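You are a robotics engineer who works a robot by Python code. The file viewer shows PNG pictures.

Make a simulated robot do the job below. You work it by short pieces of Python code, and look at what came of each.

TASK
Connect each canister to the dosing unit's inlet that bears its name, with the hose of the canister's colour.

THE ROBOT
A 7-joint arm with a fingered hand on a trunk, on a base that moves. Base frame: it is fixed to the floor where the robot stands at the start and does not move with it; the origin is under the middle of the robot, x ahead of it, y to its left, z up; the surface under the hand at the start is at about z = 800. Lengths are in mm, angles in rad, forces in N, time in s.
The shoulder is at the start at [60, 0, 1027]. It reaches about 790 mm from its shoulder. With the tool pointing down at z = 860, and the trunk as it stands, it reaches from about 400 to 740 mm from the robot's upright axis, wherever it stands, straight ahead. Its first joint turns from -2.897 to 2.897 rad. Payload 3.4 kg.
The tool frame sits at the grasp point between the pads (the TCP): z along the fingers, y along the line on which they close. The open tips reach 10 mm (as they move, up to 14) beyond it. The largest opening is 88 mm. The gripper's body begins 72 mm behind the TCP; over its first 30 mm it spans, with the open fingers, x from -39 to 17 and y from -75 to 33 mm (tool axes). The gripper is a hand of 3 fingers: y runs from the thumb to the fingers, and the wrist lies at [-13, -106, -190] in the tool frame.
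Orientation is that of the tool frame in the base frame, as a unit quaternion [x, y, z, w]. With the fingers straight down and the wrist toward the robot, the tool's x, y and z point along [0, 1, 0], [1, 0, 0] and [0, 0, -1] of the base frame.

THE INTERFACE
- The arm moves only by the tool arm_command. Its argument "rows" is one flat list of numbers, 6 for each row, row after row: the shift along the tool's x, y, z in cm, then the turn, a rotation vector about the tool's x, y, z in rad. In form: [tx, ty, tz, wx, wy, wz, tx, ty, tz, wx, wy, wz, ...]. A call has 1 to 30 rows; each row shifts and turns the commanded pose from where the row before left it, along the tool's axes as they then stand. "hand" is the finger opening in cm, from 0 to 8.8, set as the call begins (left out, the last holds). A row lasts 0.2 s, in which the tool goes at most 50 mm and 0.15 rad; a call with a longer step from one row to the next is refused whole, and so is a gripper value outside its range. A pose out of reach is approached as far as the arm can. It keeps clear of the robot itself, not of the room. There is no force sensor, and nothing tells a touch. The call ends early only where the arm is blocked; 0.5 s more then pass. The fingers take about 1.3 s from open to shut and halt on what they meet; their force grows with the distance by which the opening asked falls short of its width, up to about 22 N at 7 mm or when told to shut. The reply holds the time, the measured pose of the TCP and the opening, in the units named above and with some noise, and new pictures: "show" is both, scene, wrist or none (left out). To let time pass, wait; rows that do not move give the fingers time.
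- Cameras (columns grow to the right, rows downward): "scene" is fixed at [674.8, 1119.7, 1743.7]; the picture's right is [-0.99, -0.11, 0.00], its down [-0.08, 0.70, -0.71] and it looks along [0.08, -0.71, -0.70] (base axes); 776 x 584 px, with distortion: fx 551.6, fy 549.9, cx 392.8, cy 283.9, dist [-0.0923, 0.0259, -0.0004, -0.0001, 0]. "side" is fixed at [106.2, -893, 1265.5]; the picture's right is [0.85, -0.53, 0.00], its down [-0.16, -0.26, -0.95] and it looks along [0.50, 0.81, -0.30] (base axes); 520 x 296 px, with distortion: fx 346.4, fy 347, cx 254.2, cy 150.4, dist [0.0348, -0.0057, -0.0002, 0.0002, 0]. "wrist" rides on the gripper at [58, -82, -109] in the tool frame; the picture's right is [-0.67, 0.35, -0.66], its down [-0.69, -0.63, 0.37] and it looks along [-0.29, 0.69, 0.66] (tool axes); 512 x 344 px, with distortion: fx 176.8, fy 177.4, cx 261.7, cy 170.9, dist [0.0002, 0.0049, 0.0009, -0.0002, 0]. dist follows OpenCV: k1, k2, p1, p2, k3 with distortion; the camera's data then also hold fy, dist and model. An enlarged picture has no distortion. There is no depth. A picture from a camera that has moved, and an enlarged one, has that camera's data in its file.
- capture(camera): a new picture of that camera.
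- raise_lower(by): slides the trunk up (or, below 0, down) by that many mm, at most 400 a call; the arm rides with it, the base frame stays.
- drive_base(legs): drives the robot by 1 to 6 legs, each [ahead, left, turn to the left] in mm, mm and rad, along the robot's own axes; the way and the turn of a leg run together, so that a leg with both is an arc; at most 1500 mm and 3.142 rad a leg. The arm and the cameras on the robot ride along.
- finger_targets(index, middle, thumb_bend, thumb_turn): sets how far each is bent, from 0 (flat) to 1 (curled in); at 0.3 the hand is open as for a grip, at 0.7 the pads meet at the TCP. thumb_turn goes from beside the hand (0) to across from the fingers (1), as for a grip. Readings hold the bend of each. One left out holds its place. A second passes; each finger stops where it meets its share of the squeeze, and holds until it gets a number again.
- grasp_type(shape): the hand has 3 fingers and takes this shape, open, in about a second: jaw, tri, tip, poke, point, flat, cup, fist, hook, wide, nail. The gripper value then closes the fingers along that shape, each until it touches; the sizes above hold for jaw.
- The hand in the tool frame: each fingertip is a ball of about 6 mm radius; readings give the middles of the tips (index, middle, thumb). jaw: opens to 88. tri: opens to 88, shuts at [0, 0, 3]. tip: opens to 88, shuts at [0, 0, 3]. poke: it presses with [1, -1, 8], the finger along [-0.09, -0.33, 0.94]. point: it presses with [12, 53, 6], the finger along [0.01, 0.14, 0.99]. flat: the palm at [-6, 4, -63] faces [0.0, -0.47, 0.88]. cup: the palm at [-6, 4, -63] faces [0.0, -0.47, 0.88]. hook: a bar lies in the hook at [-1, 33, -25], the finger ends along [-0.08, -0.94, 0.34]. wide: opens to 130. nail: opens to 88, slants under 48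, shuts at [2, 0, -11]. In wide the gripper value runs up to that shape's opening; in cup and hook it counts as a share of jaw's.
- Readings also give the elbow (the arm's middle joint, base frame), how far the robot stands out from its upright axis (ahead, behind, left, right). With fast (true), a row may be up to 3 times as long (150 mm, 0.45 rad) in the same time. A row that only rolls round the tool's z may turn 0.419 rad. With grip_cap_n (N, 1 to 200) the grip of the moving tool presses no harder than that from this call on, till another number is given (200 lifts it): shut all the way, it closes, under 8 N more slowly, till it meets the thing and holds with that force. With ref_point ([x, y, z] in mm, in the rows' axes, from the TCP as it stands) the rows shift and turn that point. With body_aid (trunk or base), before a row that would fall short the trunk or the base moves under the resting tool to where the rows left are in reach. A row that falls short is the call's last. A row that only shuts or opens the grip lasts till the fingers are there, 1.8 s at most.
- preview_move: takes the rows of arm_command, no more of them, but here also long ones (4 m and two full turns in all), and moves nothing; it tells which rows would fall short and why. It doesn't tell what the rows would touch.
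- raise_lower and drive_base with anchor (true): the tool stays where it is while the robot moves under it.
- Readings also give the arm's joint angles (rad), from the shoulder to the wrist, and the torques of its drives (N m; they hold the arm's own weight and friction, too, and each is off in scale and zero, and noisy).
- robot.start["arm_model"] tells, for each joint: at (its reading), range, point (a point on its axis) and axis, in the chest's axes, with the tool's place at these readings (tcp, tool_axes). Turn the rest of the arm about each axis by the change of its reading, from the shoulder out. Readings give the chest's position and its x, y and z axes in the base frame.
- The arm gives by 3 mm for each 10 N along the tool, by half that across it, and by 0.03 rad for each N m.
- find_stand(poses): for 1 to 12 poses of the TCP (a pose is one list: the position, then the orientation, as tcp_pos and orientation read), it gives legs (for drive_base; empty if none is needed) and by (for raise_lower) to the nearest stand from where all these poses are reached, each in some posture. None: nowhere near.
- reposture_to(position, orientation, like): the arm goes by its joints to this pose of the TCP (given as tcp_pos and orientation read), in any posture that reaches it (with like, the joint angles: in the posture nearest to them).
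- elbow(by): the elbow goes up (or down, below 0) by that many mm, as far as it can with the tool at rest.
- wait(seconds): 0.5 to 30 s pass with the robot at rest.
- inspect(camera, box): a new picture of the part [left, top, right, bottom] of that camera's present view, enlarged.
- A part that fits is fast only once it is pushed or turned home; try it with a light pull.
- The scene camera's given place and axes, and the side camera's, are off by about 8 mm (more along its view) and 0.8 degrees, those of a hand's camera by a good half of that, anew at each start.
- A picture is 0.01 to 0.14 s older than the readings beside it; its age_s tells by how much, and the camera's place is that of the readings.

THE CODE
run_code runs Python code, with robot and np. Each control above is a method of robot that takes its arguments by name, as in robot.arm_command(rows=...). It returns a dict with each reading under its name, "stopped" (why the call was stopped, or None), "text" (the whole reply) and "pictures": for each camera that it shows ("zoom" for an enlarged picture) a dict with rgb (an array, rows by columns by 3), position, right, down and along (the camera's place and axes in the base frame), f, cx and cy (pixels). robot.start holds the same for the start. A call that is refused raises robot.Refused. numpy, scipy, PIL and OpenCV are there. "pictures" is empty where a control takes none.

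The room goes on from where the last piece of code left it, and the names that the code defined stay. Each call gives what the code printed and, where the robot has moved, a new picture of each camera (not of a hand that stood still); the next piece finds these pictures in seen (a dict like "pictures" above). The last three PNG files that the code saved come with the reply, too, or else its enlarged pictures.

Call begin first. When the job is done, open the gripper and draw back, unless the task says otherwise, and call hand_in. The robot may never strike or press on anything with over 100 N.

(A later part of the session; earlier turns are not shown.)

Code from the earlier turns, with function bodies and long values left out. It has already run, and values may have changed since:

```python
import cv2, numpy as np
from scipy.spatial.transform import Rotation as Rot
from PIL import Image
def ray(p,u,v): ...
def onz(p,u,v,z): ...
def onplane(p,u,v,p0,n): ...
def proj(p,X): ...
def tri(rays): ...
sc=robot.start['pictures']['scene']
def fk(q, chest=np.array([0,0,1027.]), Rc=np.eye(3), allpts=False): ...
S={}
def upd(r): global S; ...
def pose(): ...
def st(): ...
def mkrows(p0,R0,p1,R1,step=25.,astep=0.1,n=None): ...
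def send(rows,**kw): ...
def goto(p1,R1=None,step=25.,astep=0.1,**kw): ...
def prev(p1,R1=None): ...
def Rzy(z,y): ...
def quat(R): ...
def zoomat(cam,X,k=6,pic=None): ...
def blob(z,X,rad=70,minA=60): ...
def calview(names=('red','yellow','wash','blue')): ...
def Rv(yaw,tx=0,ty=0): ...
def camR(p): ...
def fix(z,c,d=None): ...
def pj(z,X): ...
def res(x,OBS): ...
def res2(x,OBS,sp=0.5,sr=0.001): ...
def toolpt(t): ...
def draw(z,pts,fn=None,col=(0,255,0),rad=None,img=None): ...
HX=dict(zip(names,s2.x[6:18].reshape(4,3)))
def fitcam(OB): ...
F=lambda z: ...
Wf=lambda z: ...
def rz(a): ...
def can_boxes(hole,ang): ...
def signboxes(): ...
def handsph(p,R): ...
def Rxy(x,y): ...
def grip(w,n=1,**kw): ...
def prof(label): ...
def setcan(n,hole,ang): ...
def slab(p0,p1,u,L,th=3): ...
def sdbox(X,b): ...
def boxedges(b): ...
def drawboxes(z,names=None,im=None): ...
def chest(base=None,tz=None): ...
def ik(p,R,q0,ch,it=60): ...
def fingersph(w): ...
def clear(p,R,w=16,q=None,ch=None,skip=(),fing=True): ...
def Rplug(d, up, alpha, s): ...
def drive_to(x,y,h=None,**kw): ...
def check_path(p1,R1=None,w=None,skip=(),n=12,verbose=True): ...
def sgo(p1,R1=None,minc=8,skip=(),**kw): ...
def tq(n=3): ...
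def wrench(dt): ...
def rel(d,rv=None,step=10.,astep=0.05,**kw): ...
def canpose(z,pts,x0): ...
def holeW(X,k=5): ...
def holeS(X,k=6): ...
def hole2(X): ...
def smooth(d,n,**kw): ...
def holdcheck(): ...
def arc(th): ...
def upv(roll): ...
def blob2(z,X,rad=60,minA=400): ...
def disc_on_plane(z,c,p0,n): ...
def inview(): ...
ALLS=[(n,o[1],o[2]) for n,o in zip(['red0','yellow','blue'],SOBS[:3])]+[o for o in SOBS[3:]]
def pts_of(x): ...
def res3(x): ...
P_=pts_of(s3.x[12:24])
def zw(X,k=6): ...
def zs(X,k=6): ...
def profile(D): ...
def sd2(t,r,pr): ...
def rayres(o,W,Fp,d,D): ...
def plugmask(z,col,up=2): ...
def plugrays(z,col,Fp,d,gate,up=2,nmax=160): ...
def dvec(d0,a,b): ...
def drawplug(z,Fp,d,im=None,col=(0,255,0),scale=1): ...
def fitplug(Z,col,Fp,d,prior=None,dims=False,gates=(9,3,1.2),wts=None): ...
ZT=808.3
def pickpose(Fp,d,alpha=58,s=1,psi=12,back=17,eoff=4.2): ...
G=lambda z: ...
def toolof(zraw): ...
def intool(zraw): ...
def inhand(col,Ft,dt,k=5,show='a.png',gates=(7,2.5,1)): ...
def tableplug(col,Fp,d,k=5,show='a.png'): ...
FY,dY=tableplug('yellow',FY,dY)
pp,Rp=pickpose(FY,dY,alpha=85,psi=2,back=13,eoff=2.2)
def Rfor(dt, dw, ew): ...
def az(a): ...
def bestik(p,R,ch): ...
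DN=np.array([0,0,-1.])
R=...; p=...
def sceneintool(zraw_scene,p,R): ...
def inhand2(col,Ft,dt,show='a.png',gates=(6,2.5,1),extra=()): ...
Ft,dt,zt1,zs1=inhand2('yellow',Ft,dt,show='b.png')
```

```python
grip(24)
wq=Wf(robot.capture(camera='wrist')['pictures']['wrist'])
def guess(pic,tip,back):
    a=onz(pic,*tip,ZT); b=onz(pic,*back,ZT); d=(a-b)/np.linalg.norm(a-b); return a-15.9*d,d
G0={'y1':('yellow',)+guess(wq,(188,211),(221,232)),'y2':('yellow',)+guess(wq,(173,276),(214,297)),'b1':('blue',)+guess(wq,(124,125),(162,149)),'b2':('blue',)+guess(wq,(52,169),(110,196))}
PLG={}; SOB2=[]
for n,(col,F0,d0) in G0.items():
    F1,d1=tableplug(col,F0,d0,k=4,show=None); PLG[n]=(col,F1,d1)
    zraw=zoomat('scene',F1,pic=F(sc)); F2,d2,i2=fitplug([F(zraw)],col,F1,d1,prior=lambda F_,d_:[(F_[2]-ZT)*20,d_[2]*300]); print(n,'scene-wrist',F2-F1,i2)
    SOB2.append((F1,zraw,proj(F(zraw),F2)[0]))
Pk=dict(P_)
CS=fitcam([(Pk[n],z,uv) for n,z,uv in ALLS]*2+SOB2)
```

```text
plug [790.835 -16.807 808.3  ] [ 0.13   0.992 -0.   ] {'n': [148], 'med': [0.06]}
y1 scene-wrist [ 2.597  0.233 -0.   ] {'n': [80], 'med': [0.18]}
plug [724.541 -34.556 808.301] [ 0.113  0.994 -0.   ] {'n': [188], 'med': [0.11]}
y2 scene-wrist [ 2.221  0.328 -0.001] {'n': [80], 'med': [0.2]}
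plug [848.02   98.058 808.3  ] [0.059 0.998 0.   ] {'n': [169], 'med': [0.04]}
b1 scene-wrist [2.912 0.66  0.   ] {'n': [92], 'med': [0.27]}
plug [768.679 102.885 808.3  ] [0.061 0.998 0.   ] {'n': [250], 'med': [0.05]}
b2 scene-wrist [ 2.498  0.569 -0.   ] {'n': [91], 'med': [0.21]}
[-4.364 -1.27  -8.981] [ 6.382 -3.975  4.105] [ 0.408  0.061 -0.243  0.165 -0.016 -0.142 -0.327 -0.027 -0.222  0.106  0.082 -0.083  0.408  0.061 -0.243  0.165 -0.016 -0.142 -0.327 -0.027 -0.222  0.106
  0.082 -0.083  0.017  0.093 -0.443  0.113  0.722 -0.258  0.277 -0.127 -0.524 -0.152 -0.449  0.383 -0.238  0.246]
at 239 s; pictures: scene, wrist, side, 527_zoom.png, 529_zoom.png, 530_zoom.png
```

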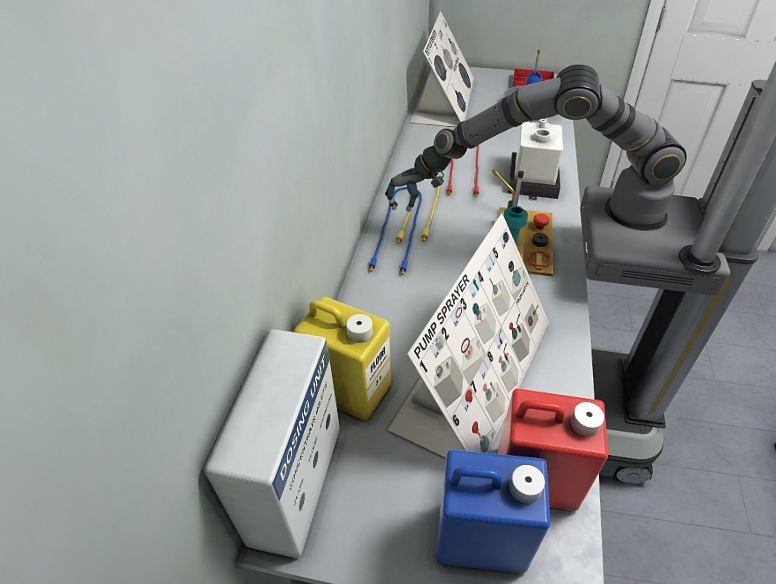

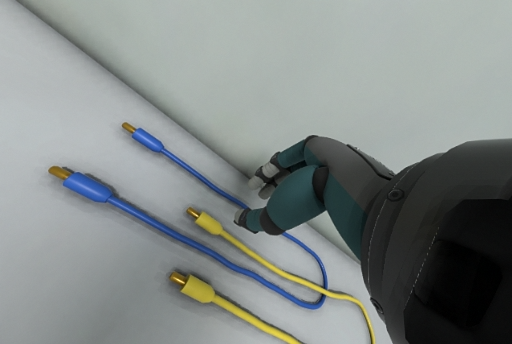

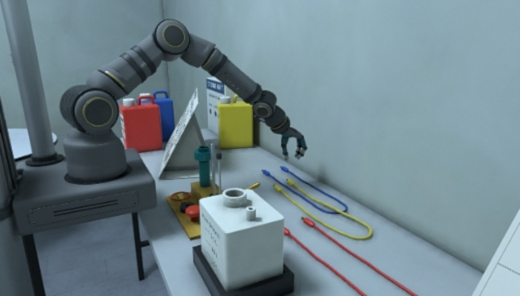

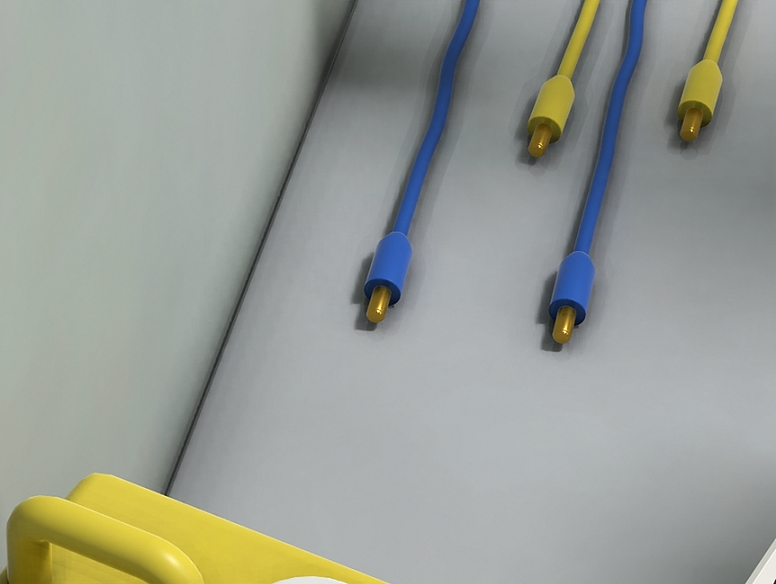

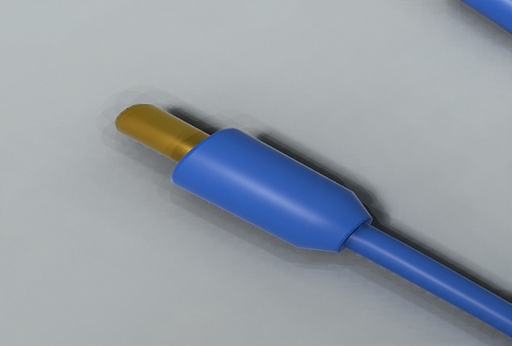

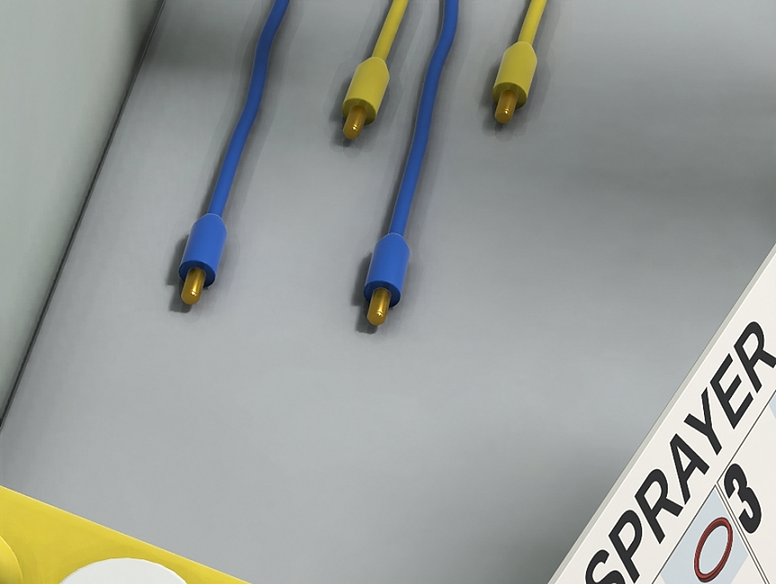

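```python
def cpose():
    return toolof(robot.capture(camera='wrist')['pictures']['wrist'])
def inhandy(col,Ft,dt,show=None,y0=None,gates=(5,1.5)):
    pic=robot.capture(camera='wrist')['pictures']['wrist']; p,R=toolof(pic)
    zt=intool(zoomat('wrist',p+R@np.array([12,0,3.]),k=5,pic=Wf(pic)))
    pr=lambda F_,d_:[(F_[1]-F_[0]*d_[1]/d_[0]-(y0 or 0))*5,d_[1]*40]
    F1,d1,i1=fitplug([zt],col,Ft,dt,gates=gates,prior=pr)
    print('t',S['clock'],'face',F1,'dir',d1,'z0 %.2f'%(F1[2]-F1[0]*d1[2]/d1[0]),'w',S['width'],S['fingertips'],i1)
    if show: Image.fromarray(drawplug(zt,F1,d1,scale=1.5)).save(show)
    return F1,d1
_,FY,dY=PLG['y2']
pp,Rp=pickpose(FY,dY,alpha=90,psi=2,back=13,eoff=0)
sgo(pp+[0,0,35],Rp); FY,dY=tableplug('yellow',FY,dY); pp,Rp=pickpose(FY,dY,alpha=90,psi=2,back=13,eoff=0)
goto(pp+[0,0,7],Rp,step=8); 
for i in range(7):
    print(np.round(cpose()[0]-pp,1),np.round(np.array(S['tcp_pos'])-pp,1),S['joint torques'],S['fingertips'])
    if i<6: rel([0,0,-1.2]); upd(robot.wait(seconds=0.5))
```

```text
path clearance (34, 'table', 'f2', np.float64(1.0)) ik 0.0005 [ 0.34  0.82  0.37  1.8   0.92 -0.22 -1.11]
plug [725.302 -33.623 808.3  ] [ 0.11   0.994 -0.   ] {'n': [179], 'med': [0.06]}
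[2.  3.1 5.9] [0.9 0.9 6.7] [0.35, -7.35, 3.24, -3.94, -0.08, -0.27, 0.09] [[4.9, 18.1, 4.6], [-9.7, 17.4, 3.4], [0.2, -19.0, 3.5]]
[1.3 2.1 3.8] [2.2 0.9 4. ] [-0.15, -7.69, 2.84, -4.15, -0.02, -0.17, 0.04] [[4.9, 18.1, 4.6], [-9.7, 17.4, 3.4], [0.2, -19.0, 3.5]]
[0.3 2.4 2.7] [1.  1.5 3.3] [-0.18, -7.7, 2.95, -4.15, -0.05, -0.18, 0.03] [[4.9, 18.1, 4.6], [-9.7, 17.4, 3.4], [0.2, -19.0, 3.5]]
[0.5 3.  2.4] [0.6 2.3 2.8] [-0.33, -7.35, 2.55, -3.48, 0.0, -0.1, 0.02] [[4.9, 18.1, 4.6], [-9.7, 17.4, 3.4], [0.2, -19.0, 3.5]]
[1.4 1.4 2.6] [0.9 1.6 2.8] [0.41, -6.67, 1.52, -3.57, -0.01, -0.41, -0.05] [[4.9, 18.1, 4.6], [-9.7, 17.4, 3.4], [0.8, -19.2, 1.6]]
[1.7 2.5 2.5] [1.2 2.2 3. ] [0.1, -5.82, 0.32, -3.18, 0.03, -0.33, -0.14] [[4.9, 18.1, 4.6], [-9.7, 17.4, 3.4], [0.2, -19.2, 2.5]]
[0.2 2.4 2.6] [3.1 2.7 1.7] [0.31, -5.33, 0.53, -2.78, -0.02, -0.34, -0.11] [[4.9, 18.1, 4.6], [-9.7, 17.4, 3.4], [-0.5, -18.5, 1.9]]
at 248 s; pictures: scene, wrist, side, a.png
```

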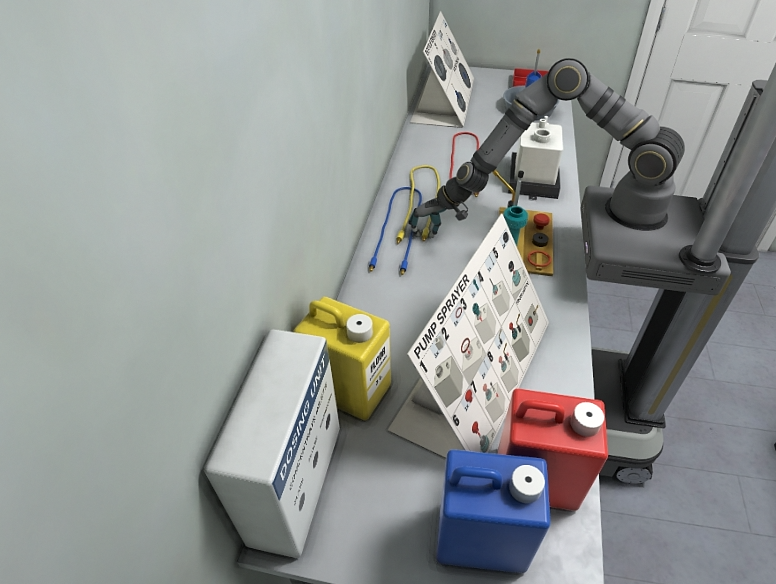

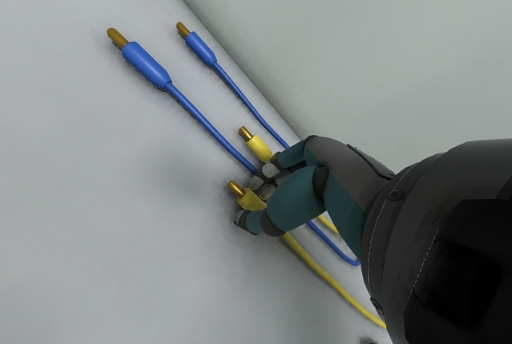

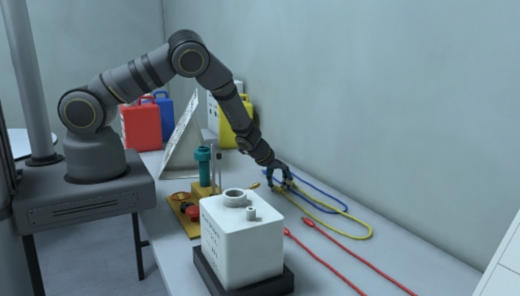

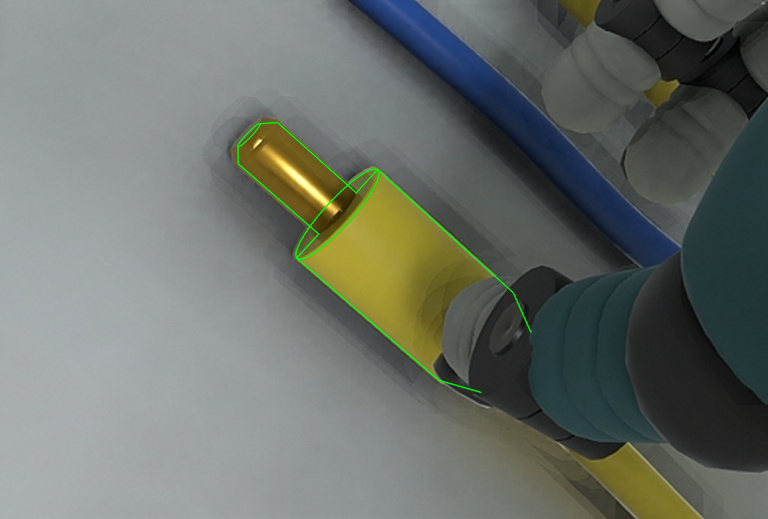

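```python
rel([0,0,2.2]); grip(0,grip_cap_n=6); grip(0,n=4)
p,R=cpose(); print(p-pp,S['bend'])
Ft,dt=inhandy('yellow',R.T@(FY-p),R.T@dY,show='a.png')
rel([0,0,9],step=3)
for i in range(5):
    if S['width']<4: print('lost'); break
    Ft,dt=inhandy('yellow',Ft,dt,show='b.png'); upd(robot.wait(seconds=3))
Image.fromarray(cv2.resize(zs(pose()[0])['rgb'][142:442,188:588],None,fx=2,fy=2,interpolation=cv2.INTER_CUBIC)).save('c.png')
```

```text
[0.615 2.382 3.341] [0.67, 0.67, 0.66, 1.0]
t 250.8 face [ 9.296 -0.046  7.777] dir [ 0.997 -0.002  0.078] z0 7.05 w 8.3 [[5.0, 7.7, 4.4], [-8.9, 9.3, 3.7], [0.2, -15.8, 3.0]] {'n': [182], 'med': [0.3]}
t 251.8 face [ 9.536 -0.054  6.991] dir [ 0.998 -0.003  0.055] z0 6.47 w 7.9 [[4.9, 9.3, 4.2], [-9.5, 9.8, 3.1], [0.3, -14.9, 3.2]] {'n': [177], 'med': [0.29]}
t 254.8 face [ 9.425 -0.052  7.095] dir [ 0.999 -0.003  0.052] z0 6.60 w 8.0 [[4.9, 9.3, 4.2], [-8.8, 9.0, 2.3], [0.3, -14.9, 3.2]] {'n': [175], 'med': [0.29]}
t 257.8 face [ 9.411 -0.049  7.107] dir [ 0.999 -0.002  0.05 ] z0 6.63 w 8.0 [[4.9, 9.3, 4.2], [-8.8, 9.0, 2.3], [0.3, -14.9, 3.2]] {'n': [173], 'med': [0.28]}
t 260.8 face [ 9.429 -0.044  7.105] dir [ 0.999 -0.002  0.054] z0 6.60 w 8.0 [[4.9, 9.3, 4.2], [-8.8, 9.0, 2.3], [0.3, -14.9, 3.2]] {'n': [175], 'med': [0.28]}
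t 263.8 face [ 9.411 -0.05   7.107] dir [ 0.999 -0.003  0.051] z0 6.62 w 8.0 [[4.9, 9.3, 4.2], [-8.8, 9.0, 2.3], [0.3, -14.9, 3.2]] {'n': [173], 'med': [0.29]}
at 267 s; pictures: scene, wrist, side, a.png, b.png, c.png
```

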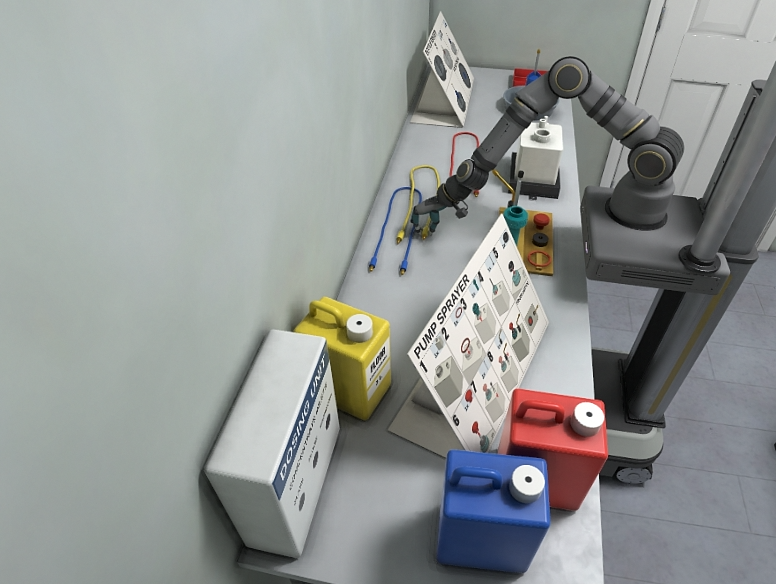

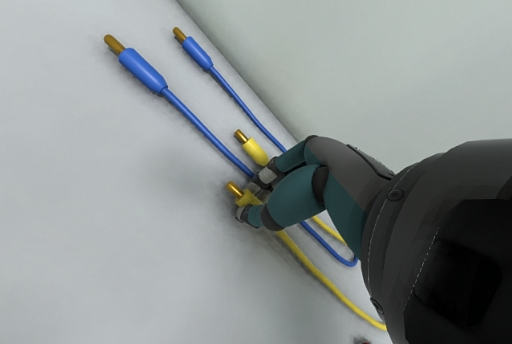

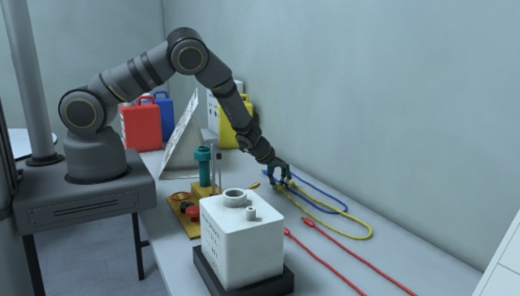

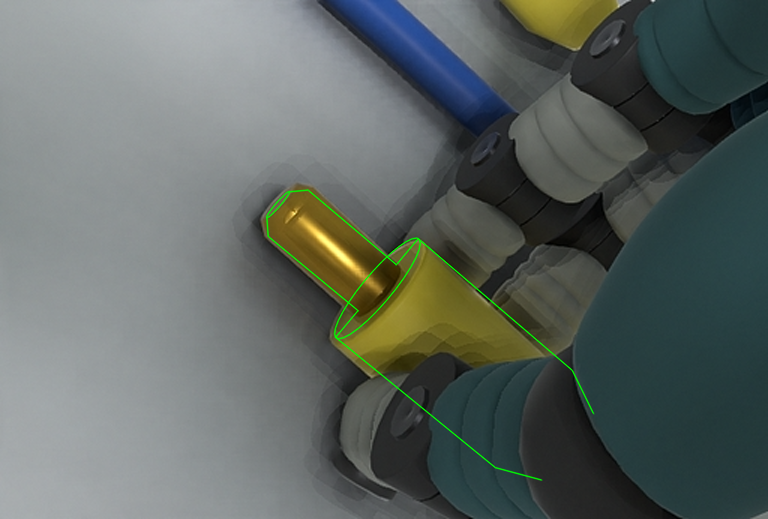

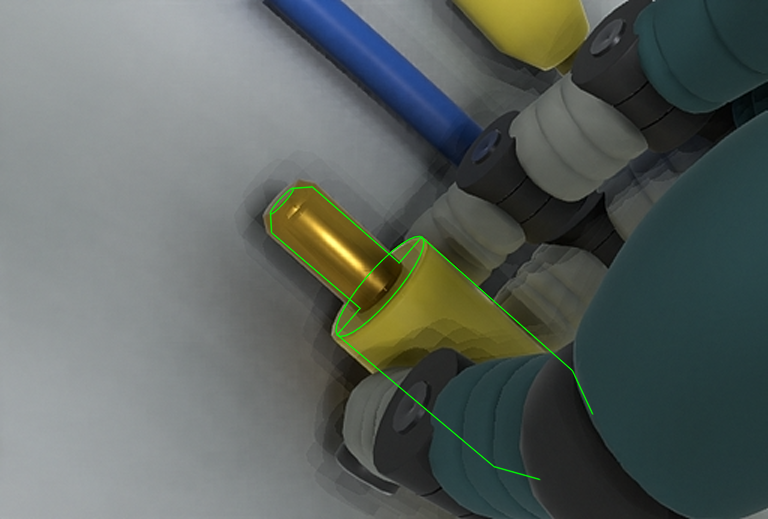

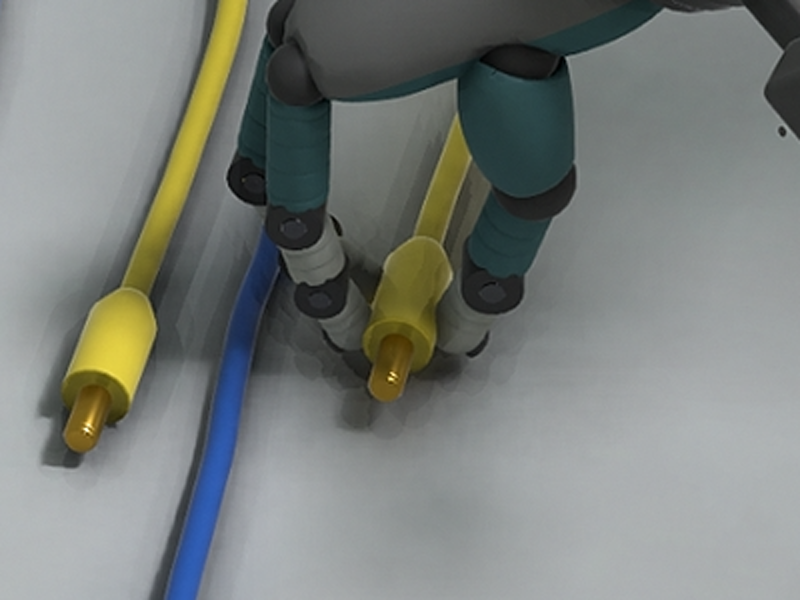

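```python
def track(show=None):
    global Ft,dt
    Ft,dt=inhandy('yellow',Ft,dt,show=show,y0=-3.5)
track()
for cap in (9,12,15):
    grip(0,n=5,grip_cap_n=cap); print('cap',cap); track(); upd(robot.wait(seconds=3))
    if S['width']<4: print('lost'); break
    f0=Ft.copy(); track('a.png')
    if np.linalg.norm(Ft-f0)>0.5: break
```

```text
t 266.8 face [10.893 -3.569  2.369] dir [ 1.    -0.004  0.031] z0 2.03 w 8.0 [[4.9, 9.3, 4.2], [-8.8, 9.0, 2.3], [0.3, -14.9, 3.2]] {'n': [175], 'med': [0.15]}
cap 9
t 267.9 face [10.401 -3.575  2.252] dir [ 0.999 -0.005  0.041] z0 1.83 w 9.0 [[4.9, 7.8, 3.5], [-9.7, 9.2, 3.1], [0.3, -14.9, 3.2]] {'n': [177], 'med': [0.17]}
t 270.9 face [10.547 -3.57   2.086] dir [ 1.    -0.005  0.026] z0 1.82 w 9.1 [[4.9, 7.8, 3.5], [-9.7, 9.2, 3.1], [0.3, -14.9, 3.2]] {'n': [175], 'med': [0.16]}
cap 12
t 272.0 face [10.779 -3.552  1.641] dir [ 1.    -0.003  0.018] z0 1.45 w 7.8 [[5.0, 9.7, 2.7], [-9.7, 9.2, 3.1], [-0.7, -13.9, 2.8]] {'n': [167], 'med': [0.13]}
t 275.0 face [10.491 -3.569  2.392] dir [ 0.999 -0.004  0.039] z0 1.98 w 7.9 [[5.0, 8.2, 2.7], [-9.7, 9.2, 3.1], [-0.1, -14.5, 3.2]] {'n': [170], 'med': [0.15]}
at 275 s; pictures: scene, wrist, side, a.png
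```

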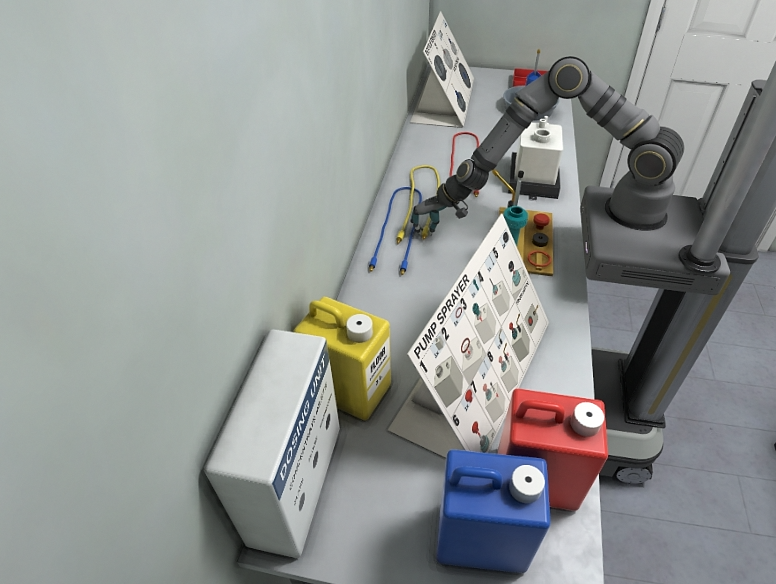

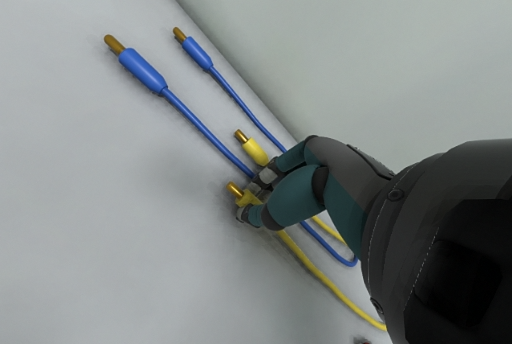

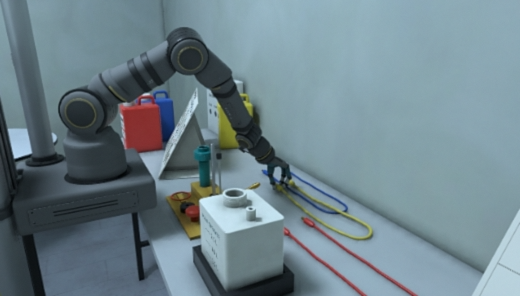

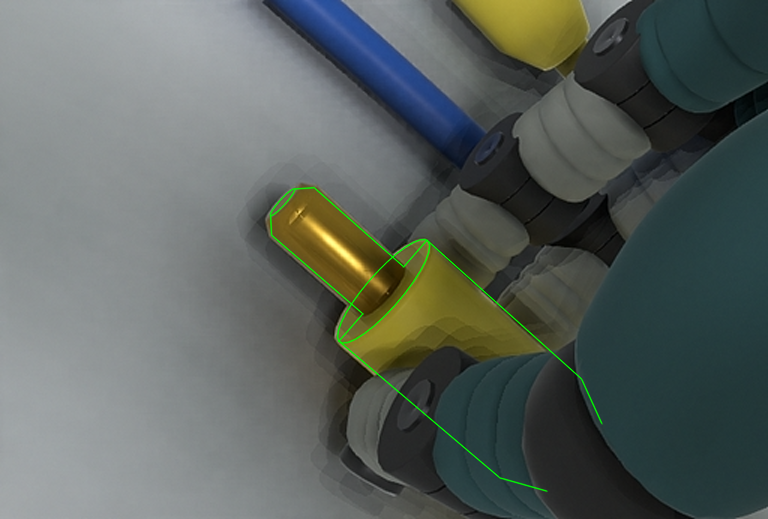

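```python
for i in range(4):
    upd(robot.wait(seconds=2.5))
    if S['width']<4: print('lost'); break
    track('a.png')
    if Ft[2]-Ft[0]*dt[2]>3.2: break
grip(0,n=3,grip_cap_n=8); track('b.png')
```

```text
t 277.5 face [10.347 -3.561  2.697] dir [ 1.    -0.004  0.013] z0 2.56 w 7.9 [[5.0, 8.2, 2.7], [-9.7, 9.2, 3.1], [-0.1, -14.5, 3.2]] {'n': [163], 'med': [0.12]}
t 280.0 face [10.345 -3.557  2.71 ] dir [ 1.    -0.004  0.014] z0 2.57 w 7.9 [[5.0, 8.2, 2.7], [-9.7, 9.2, 3.1], [-0.1, -14.5, 3.2]] {'n': [163], 'med': [0.12]}
t 282.5 face [10.341 -3.544  2.393] dir [ 1.    -0.002 -0.   ] z0 2.40 w 7.9 [[5.0, 8.2, 2.7], [-9.7, 9.2, 3.1], [-0.1, -14.5, 3.2]] {'n': [162], 'med': [0.12]}
t 285.0 face [10.34  -3.552  2.394] dir [ 1.    -0.003 -0.001] z0 2.40 w 7.9 [[5.0, 8.2, 2.7], [-9.7, 9.2, 3.1], [-0.1, -14.5, 3.2]] {'n': [165], 'med': [0.12]}
t 285.7 face [10.682 -3.599  2.824] dir [ 0.999 -0.008  0.04 ] z0 2.39 w 7.8 [[5.3, 7.7, 3.0], [-10.3, 9.3, 3.2], [-0.1, -14.5, 3.2]] {'n': [166], 'med': [0.12]}
at 286 s; pictures: scene, wrist, side, a.png, b.png
```

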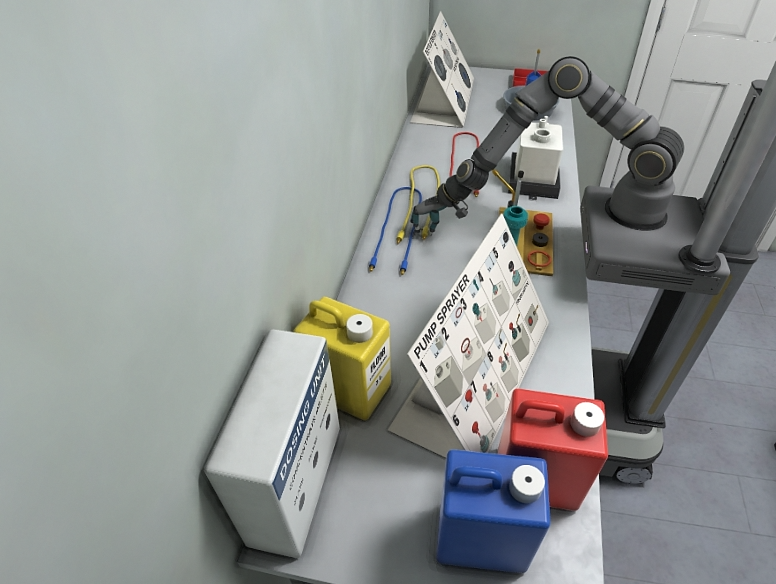

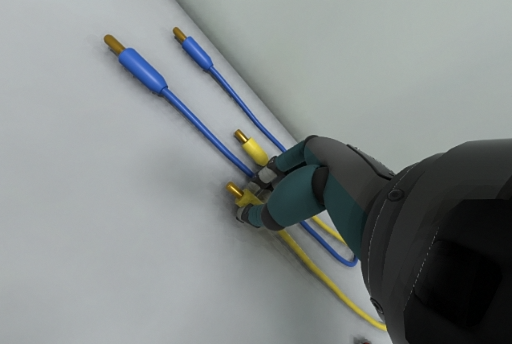

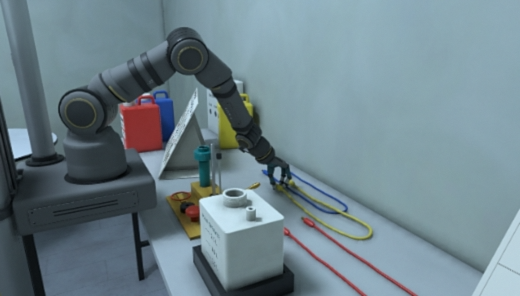

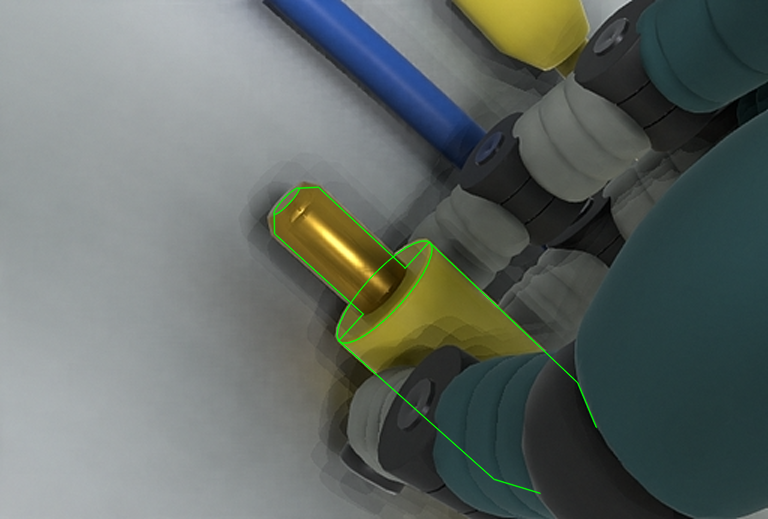

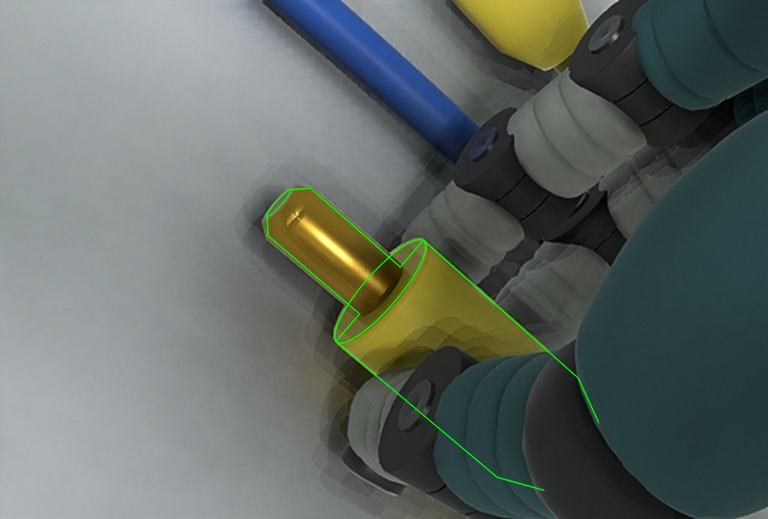

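```python
def settle(p1,R1,it=2,tol=0.7):
    # fine positioning on the mean of the two pose readings
    for i in range(it):
        pc,Rc=cpose(); p,R=pose(); pm=0.65*pc+0.35*p
        Rm=Rot.from_matrix([Rc,R]).mean().as_matrix()
        e=np.array(p1)-pm; ea=Rot.from_matrix(R1@Rm.T).as_rotvec()
        if np.linalg.norm(e)<tol and np.linalg.norm(ea)<0.008: break
        rel(e,rv=ea,step=3,astep=0.02)
    return np.linalg.norm(e)
def pick(col,Fp,d,alpha=87,s=1,psi=2,back=16,zt=811.0,cap=7,lift=9,w=24):
    grip(w)
    pp,Rp=pickpose(Fp,d,alpha=alpha,s=s,psi=psi,back=back,eoff=0); pp[2]=zt
    goto(pp+[0,0,7],Rp,step=8); settle(pp+[0,0,6],Rp)
    if s==1:
        Fp,d=tableplug(col,Fp,d,show=None); pp,Rp=pickpose(Fp,d,alpha=alpha,s=s,psi=psi,back=back,eoff=0); pp[2]=zt
    pc,_=cpose(); rel(pp-pc-[0,0,0.4],step=2.5); print('at',cpose()[0]-pp)
    grip(0,grip_cap_n=cap); grip(0,n=4); p,R=cpose(); print('closed',p-pp,S['width'],S['fingertips'])
    Ft,dt=R.T@(Fp-p),R.T@d; print('expected',Ft,dt)
    rel([0,0,lift],step=3); print('lifted',S['width'],S['fingertips'])
    return Ft,dt
p,R=cpose(); rel([0,0,811.3-p[2]],step=3); grip(24); rel([0,0,7],step=4)
FY,dY=tableplug('yellow',FY,dY)
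Ft,dt=pick('yellow',FY,dY)
Ft,dt,zt0,zs0=inhand2('yellow',Ft,dt,show='b.png')
```

```text
plug [726.153 -35.586 808.301] [ 0.113  0.994 -0.   ] {'n': [167], 'med': [0.14]}
plug [725.928 -34.788 808.301] [ 0.106  0.994 -0.   ] {'n': [209], 'med': [0.13]}
at [ 1.037 -0.603  0.895]
closed [ 0.486 -1.062  0.632] 10.0 [[5.0, 11.5, 4.2], [-9.2, 11.5, 3.5], [0.6, -13.8, 3.4]]
expected [16.79  -0.932  4.222] [ 0.998 -0.012  0.054]
lifted 9.4 [[5.0, 11.5, 4.2], [-9.2, 11.5, 3.5], [0.6, -13.8, 3.4]]
in hand face [15.551 -1.384  3.338] dir [0.998 0.014 0.062] tip [31.418 -1.158  4.328] alpha 86.4 z at x=0: 2.4 {'n': [184, 74], 'med': [0.13, 0.24]}
at 295 s; pictures: scene, wrist, side, a.png, b.png
```

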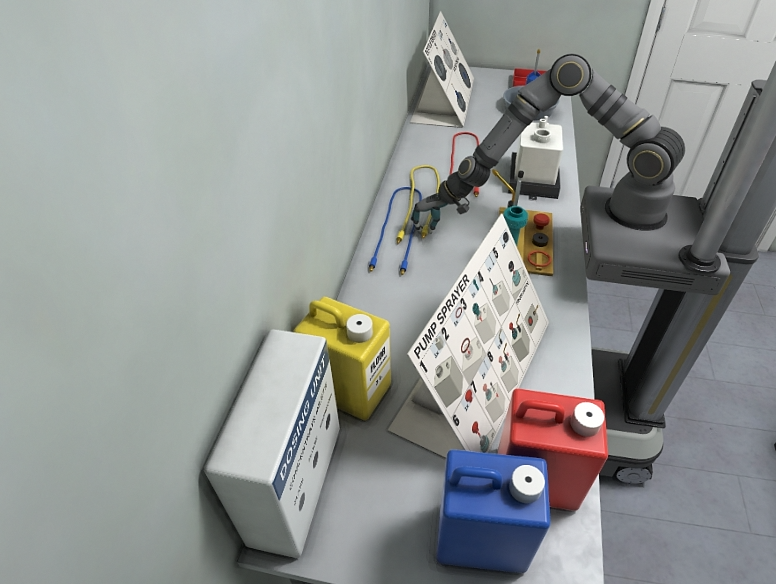

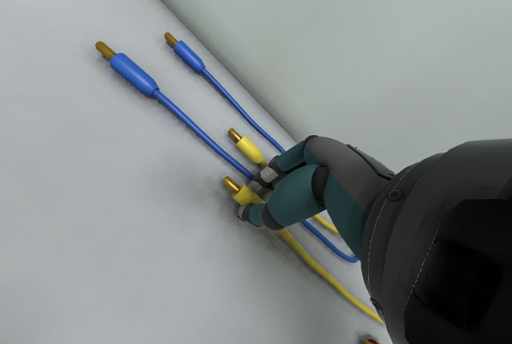

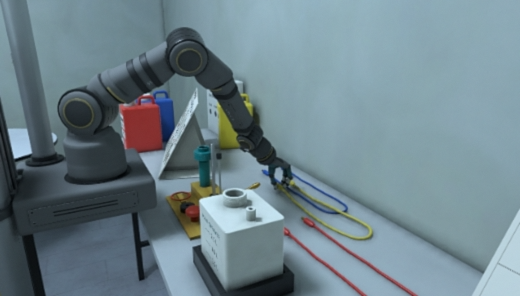

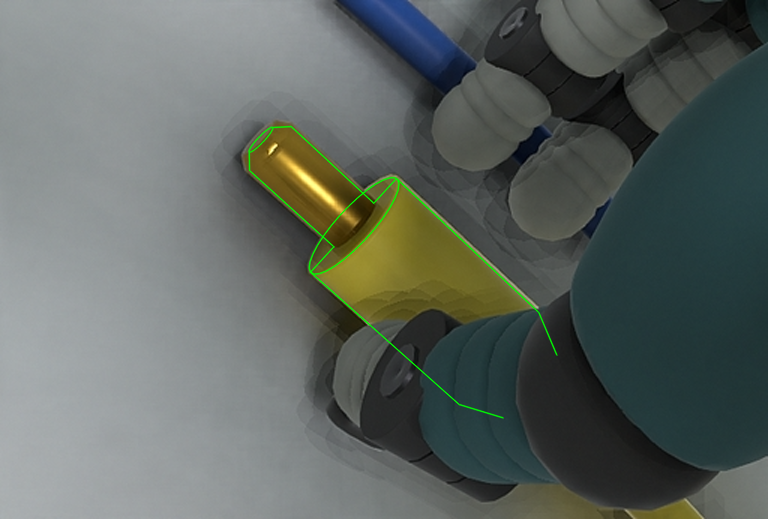

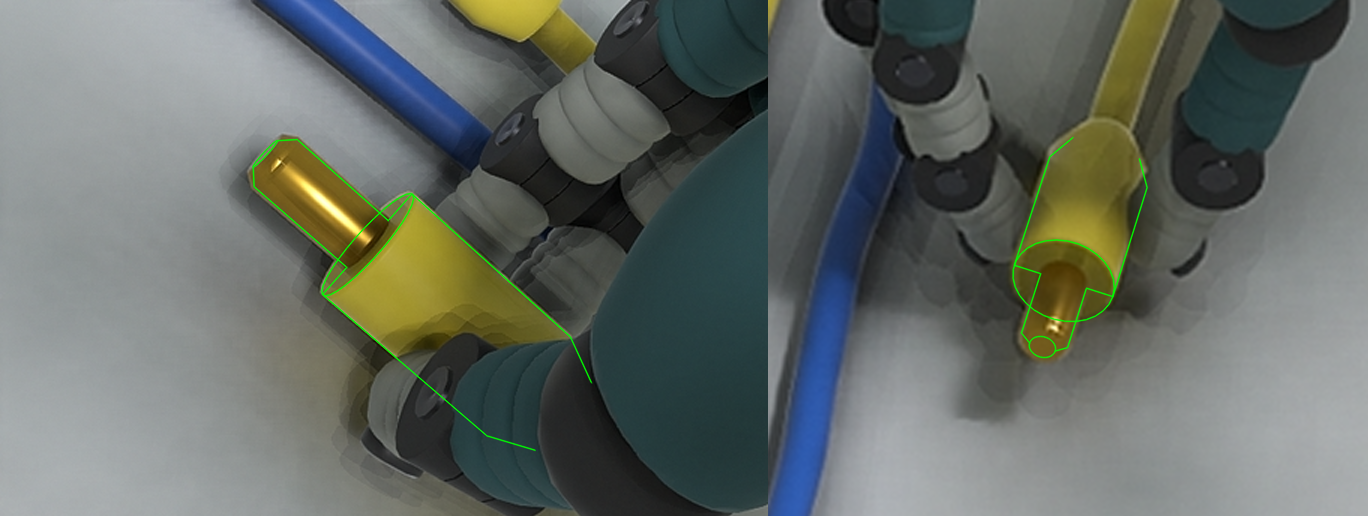

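```python
def held(col,show='a.png'):
    global Ft,dt
    if S['width']<4: raise RuntimeError('plug lost')
    y0=Ft[1]-Ft[0]*dt[1]/dt[0]
    F1,d1=inhandy(col,Ft,dt,show=show,y0=y0); return F1,d1
held('yellow',None)
smooth([5,30,80],8); held('yellow',None)
sgo([745,30,1000],step=14); held('yellow'); st()
```

```text
t 295.3 face [15.475 -1.68   2.881] dir [ 0.999 -0.003  0.038] z0 2.30 w 9.4 [[5.0, 11.5, 4.2], [-9.2, 11.5, 3.5], [0.6, -13.8, 3.4]] {'n': [185], 'med': [0.11]}
t 297.4 face [15.373 -1.574  2.743] dir [0.999 0.002 0.034] z0 2.22 w 9.3 [[5.0, 11.5, 4.2], [-9.2, 11.5, 3.5], [-0.9, -13.1, 3.2]] {'n': [156], 'med': [0.09]}
path clearance (98, 'pump', 'h7', np.float64(0.08)) ik 0.0009 [-0.8   0.61 -0.84  1.71  0.89  0.41 -0.45]
t 299.6 face [15.344 -1.641  2.23 ] dir [ 1.    -0.002  0.004] z0 2.17 w 9.3 [[5.0, 11.5, 4.2], [-9.1, 11.0, 4.9], [-0.9, -13.1, 3.2]] {'n': [180], 'med': [0.11]}
t 299.6 p [742.5  29.9 999.9] x [0.113 0.992 0.046] y [ 0.992 -0.115  0.044] z [ 0.049  0.041 -0.998] w 9.3 
  q [-0.785, 0.593, -0.808, 1.724, 0.876, 0.386, -0.461] base [149.8, 1.2, -0.087] trunk [-586.0, 4.0] elbow [349.8, 81.6, 1316.3]
at 300 s; pictures: scene, wrist, side, a.png
```

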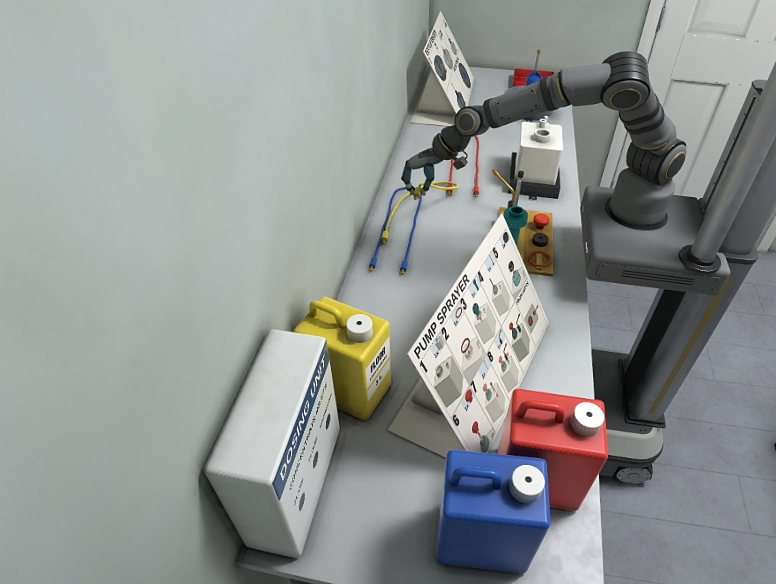

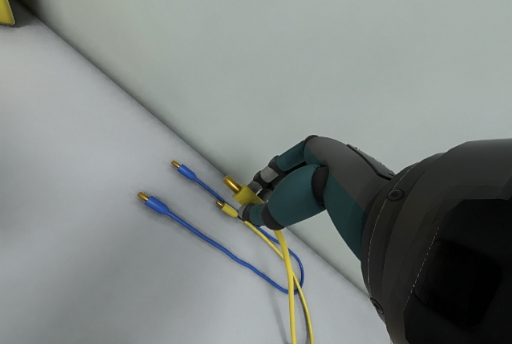

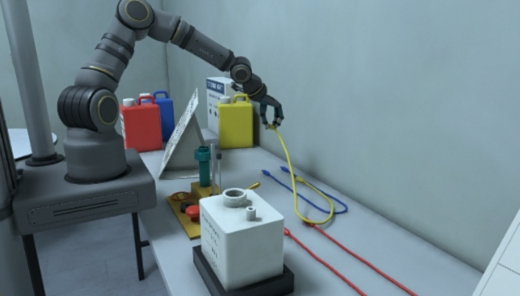

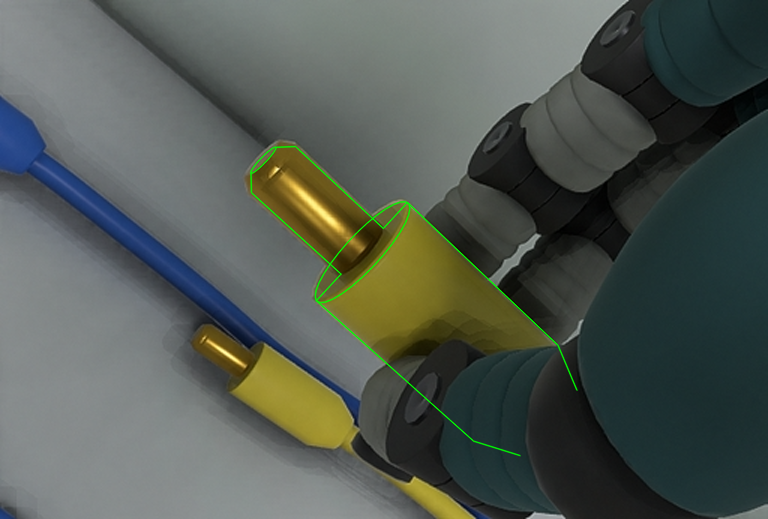

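```python
Ft,dt=np.array([15.4,-1.4,2.6]),np.array([1,0.01,0.02]); dt/=np.linalg.norm(dt)
Rcap=Rfor(dt,DN,az(-150))
p,R=pose(); print(np.degrees(np.linalg.norm(Rot.from_matrix(R.T@Rcap).as_rotvec())))
def slerp(R0,R1,t): return R0@Rot.from_rotvec(Rot.from_matrix(R0.T@R1).as_rotvec()*t).as_matrix()
Rh=slerp(R,Rcap,0.5); print(Rh)
sgo([740,90,1090],step=14); upd(robot.elbow(by=30))
sgo([735,110,1110],Rh,step=14,astep=0.07); held('yellow'); st()
```

```text
142.1840564694078
[[-0.418  0.463  0.782]
 [ 0.678  0.732 -0.071]
 [-0.605  0.5   -0.62 ]]
path clearance (108, 'sign', 'h7', np.float64(0.08)) ik 0.0007 [-1.11  0.58 -1.11  1.57  0.64  0.64 -0.09]
path clearance (57, 'sign', 'h7', np.float64(0.83)) ik 0.001 [-1.17  0.34 -1.05  2.11 -0.6  -0.71  0.06]
t 308.3 face [15.114 -1.404  1.471] dir [ 0.994  0.01  -0.113] z0 3.18 w 9.8 [[3.8, 10.5, 2.7], [-9.7, 10.0, 1.8], [-0.9, -13.1, 3.2]] {'n': [182], 'med': [0.09]}
t 308.3 p [ 734.3  108.1 1111.7] x [-0.421  0.674 -0.607] y [0.459 0.736 0.498] z [ 0.782 -0.069 -0.619] w 9.8 
  q [-1.084, 0.295, -0.956, 2.108, -0.616, -0.689, 0.016] base [149.8, 1.2, -0.087] trunk [-586.0, 4.0] elbow [281.9, 59.4, 1355.6]
at 308 s; pictures: scene, wrist, side, a.png
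```

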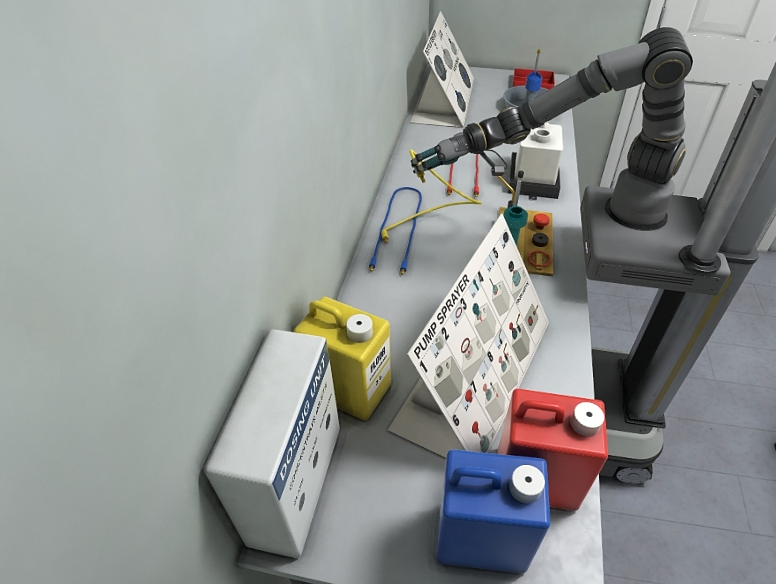

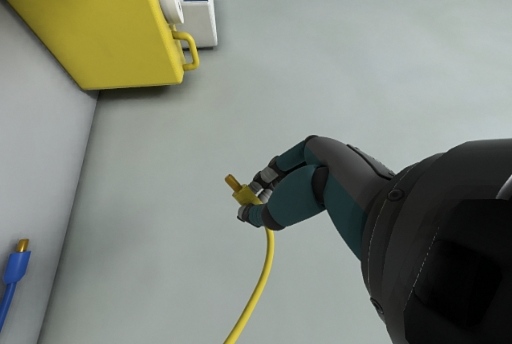

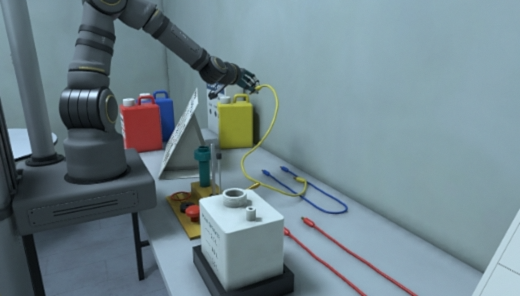

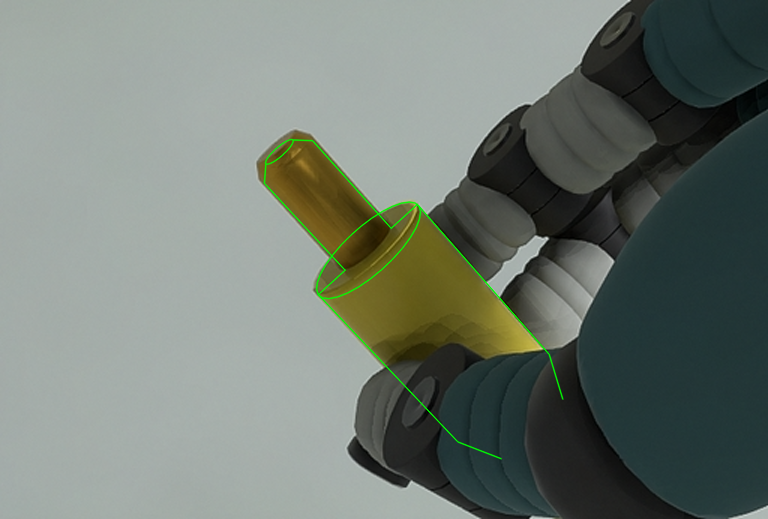

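```python
grip(0,n=3,grip_cap_n=10); Ft,dt=held('yellow',None)
p,R=pose(); sgo([775,140,1115],slerp(R,Rcap,0.5),step=12,astep=0.06); Ft,dt=held('yellow'); st()
Image.fromarray(zoomat('side',[700,50,960],k=2.2)['rgb']).resize((1040,592)).save('b.png')
```

```text
t 311.4 face [15.337 -1.267 -4.229] dir [ 0.878  0.016 -0.477] z0 4.11 w 7.8 [[4.1, 10.9, 4.1], [-9.0, 8.6, 3.5], [0.6, -12.6, 2.6]] {'n': [191], 'med': [0.09]}
path clearance (67, 'sign', 'h7', np.float64(0.08)) ik 0.0 [-0.85  0.66 -0.9   1.86 -0.72 -1.26 -0.19]
t 316.5 face [ 11.593  -1.445 -10.263] dir [ 0.58   0.006 -0.815] z0 6.02 w 8.2 [[5.3, 10.8, 3.1], [-9.2, 8.2, 3.0], [-1.0, -11.7, 2.4]] {'n': [179], 'med': [0.17]}
t 316.5 p [ 775.2  142.6 1114.7] x [-0.326  0.314 -0.892] y [-0.052  0.936  0.348] z [ 0.944  0.16  -0.289] w 8.2 
  q [-0.859, 0.668, -0.909, 1.859, -0.716, -1.262, -0.187] base [149.8, 1.2, -0.087] trunk [-586.0, 4.0] elbow [355.3, 101.4, 1306.7]
at 319 s; pictures: scene, wrist, side, a.png, b.png
```

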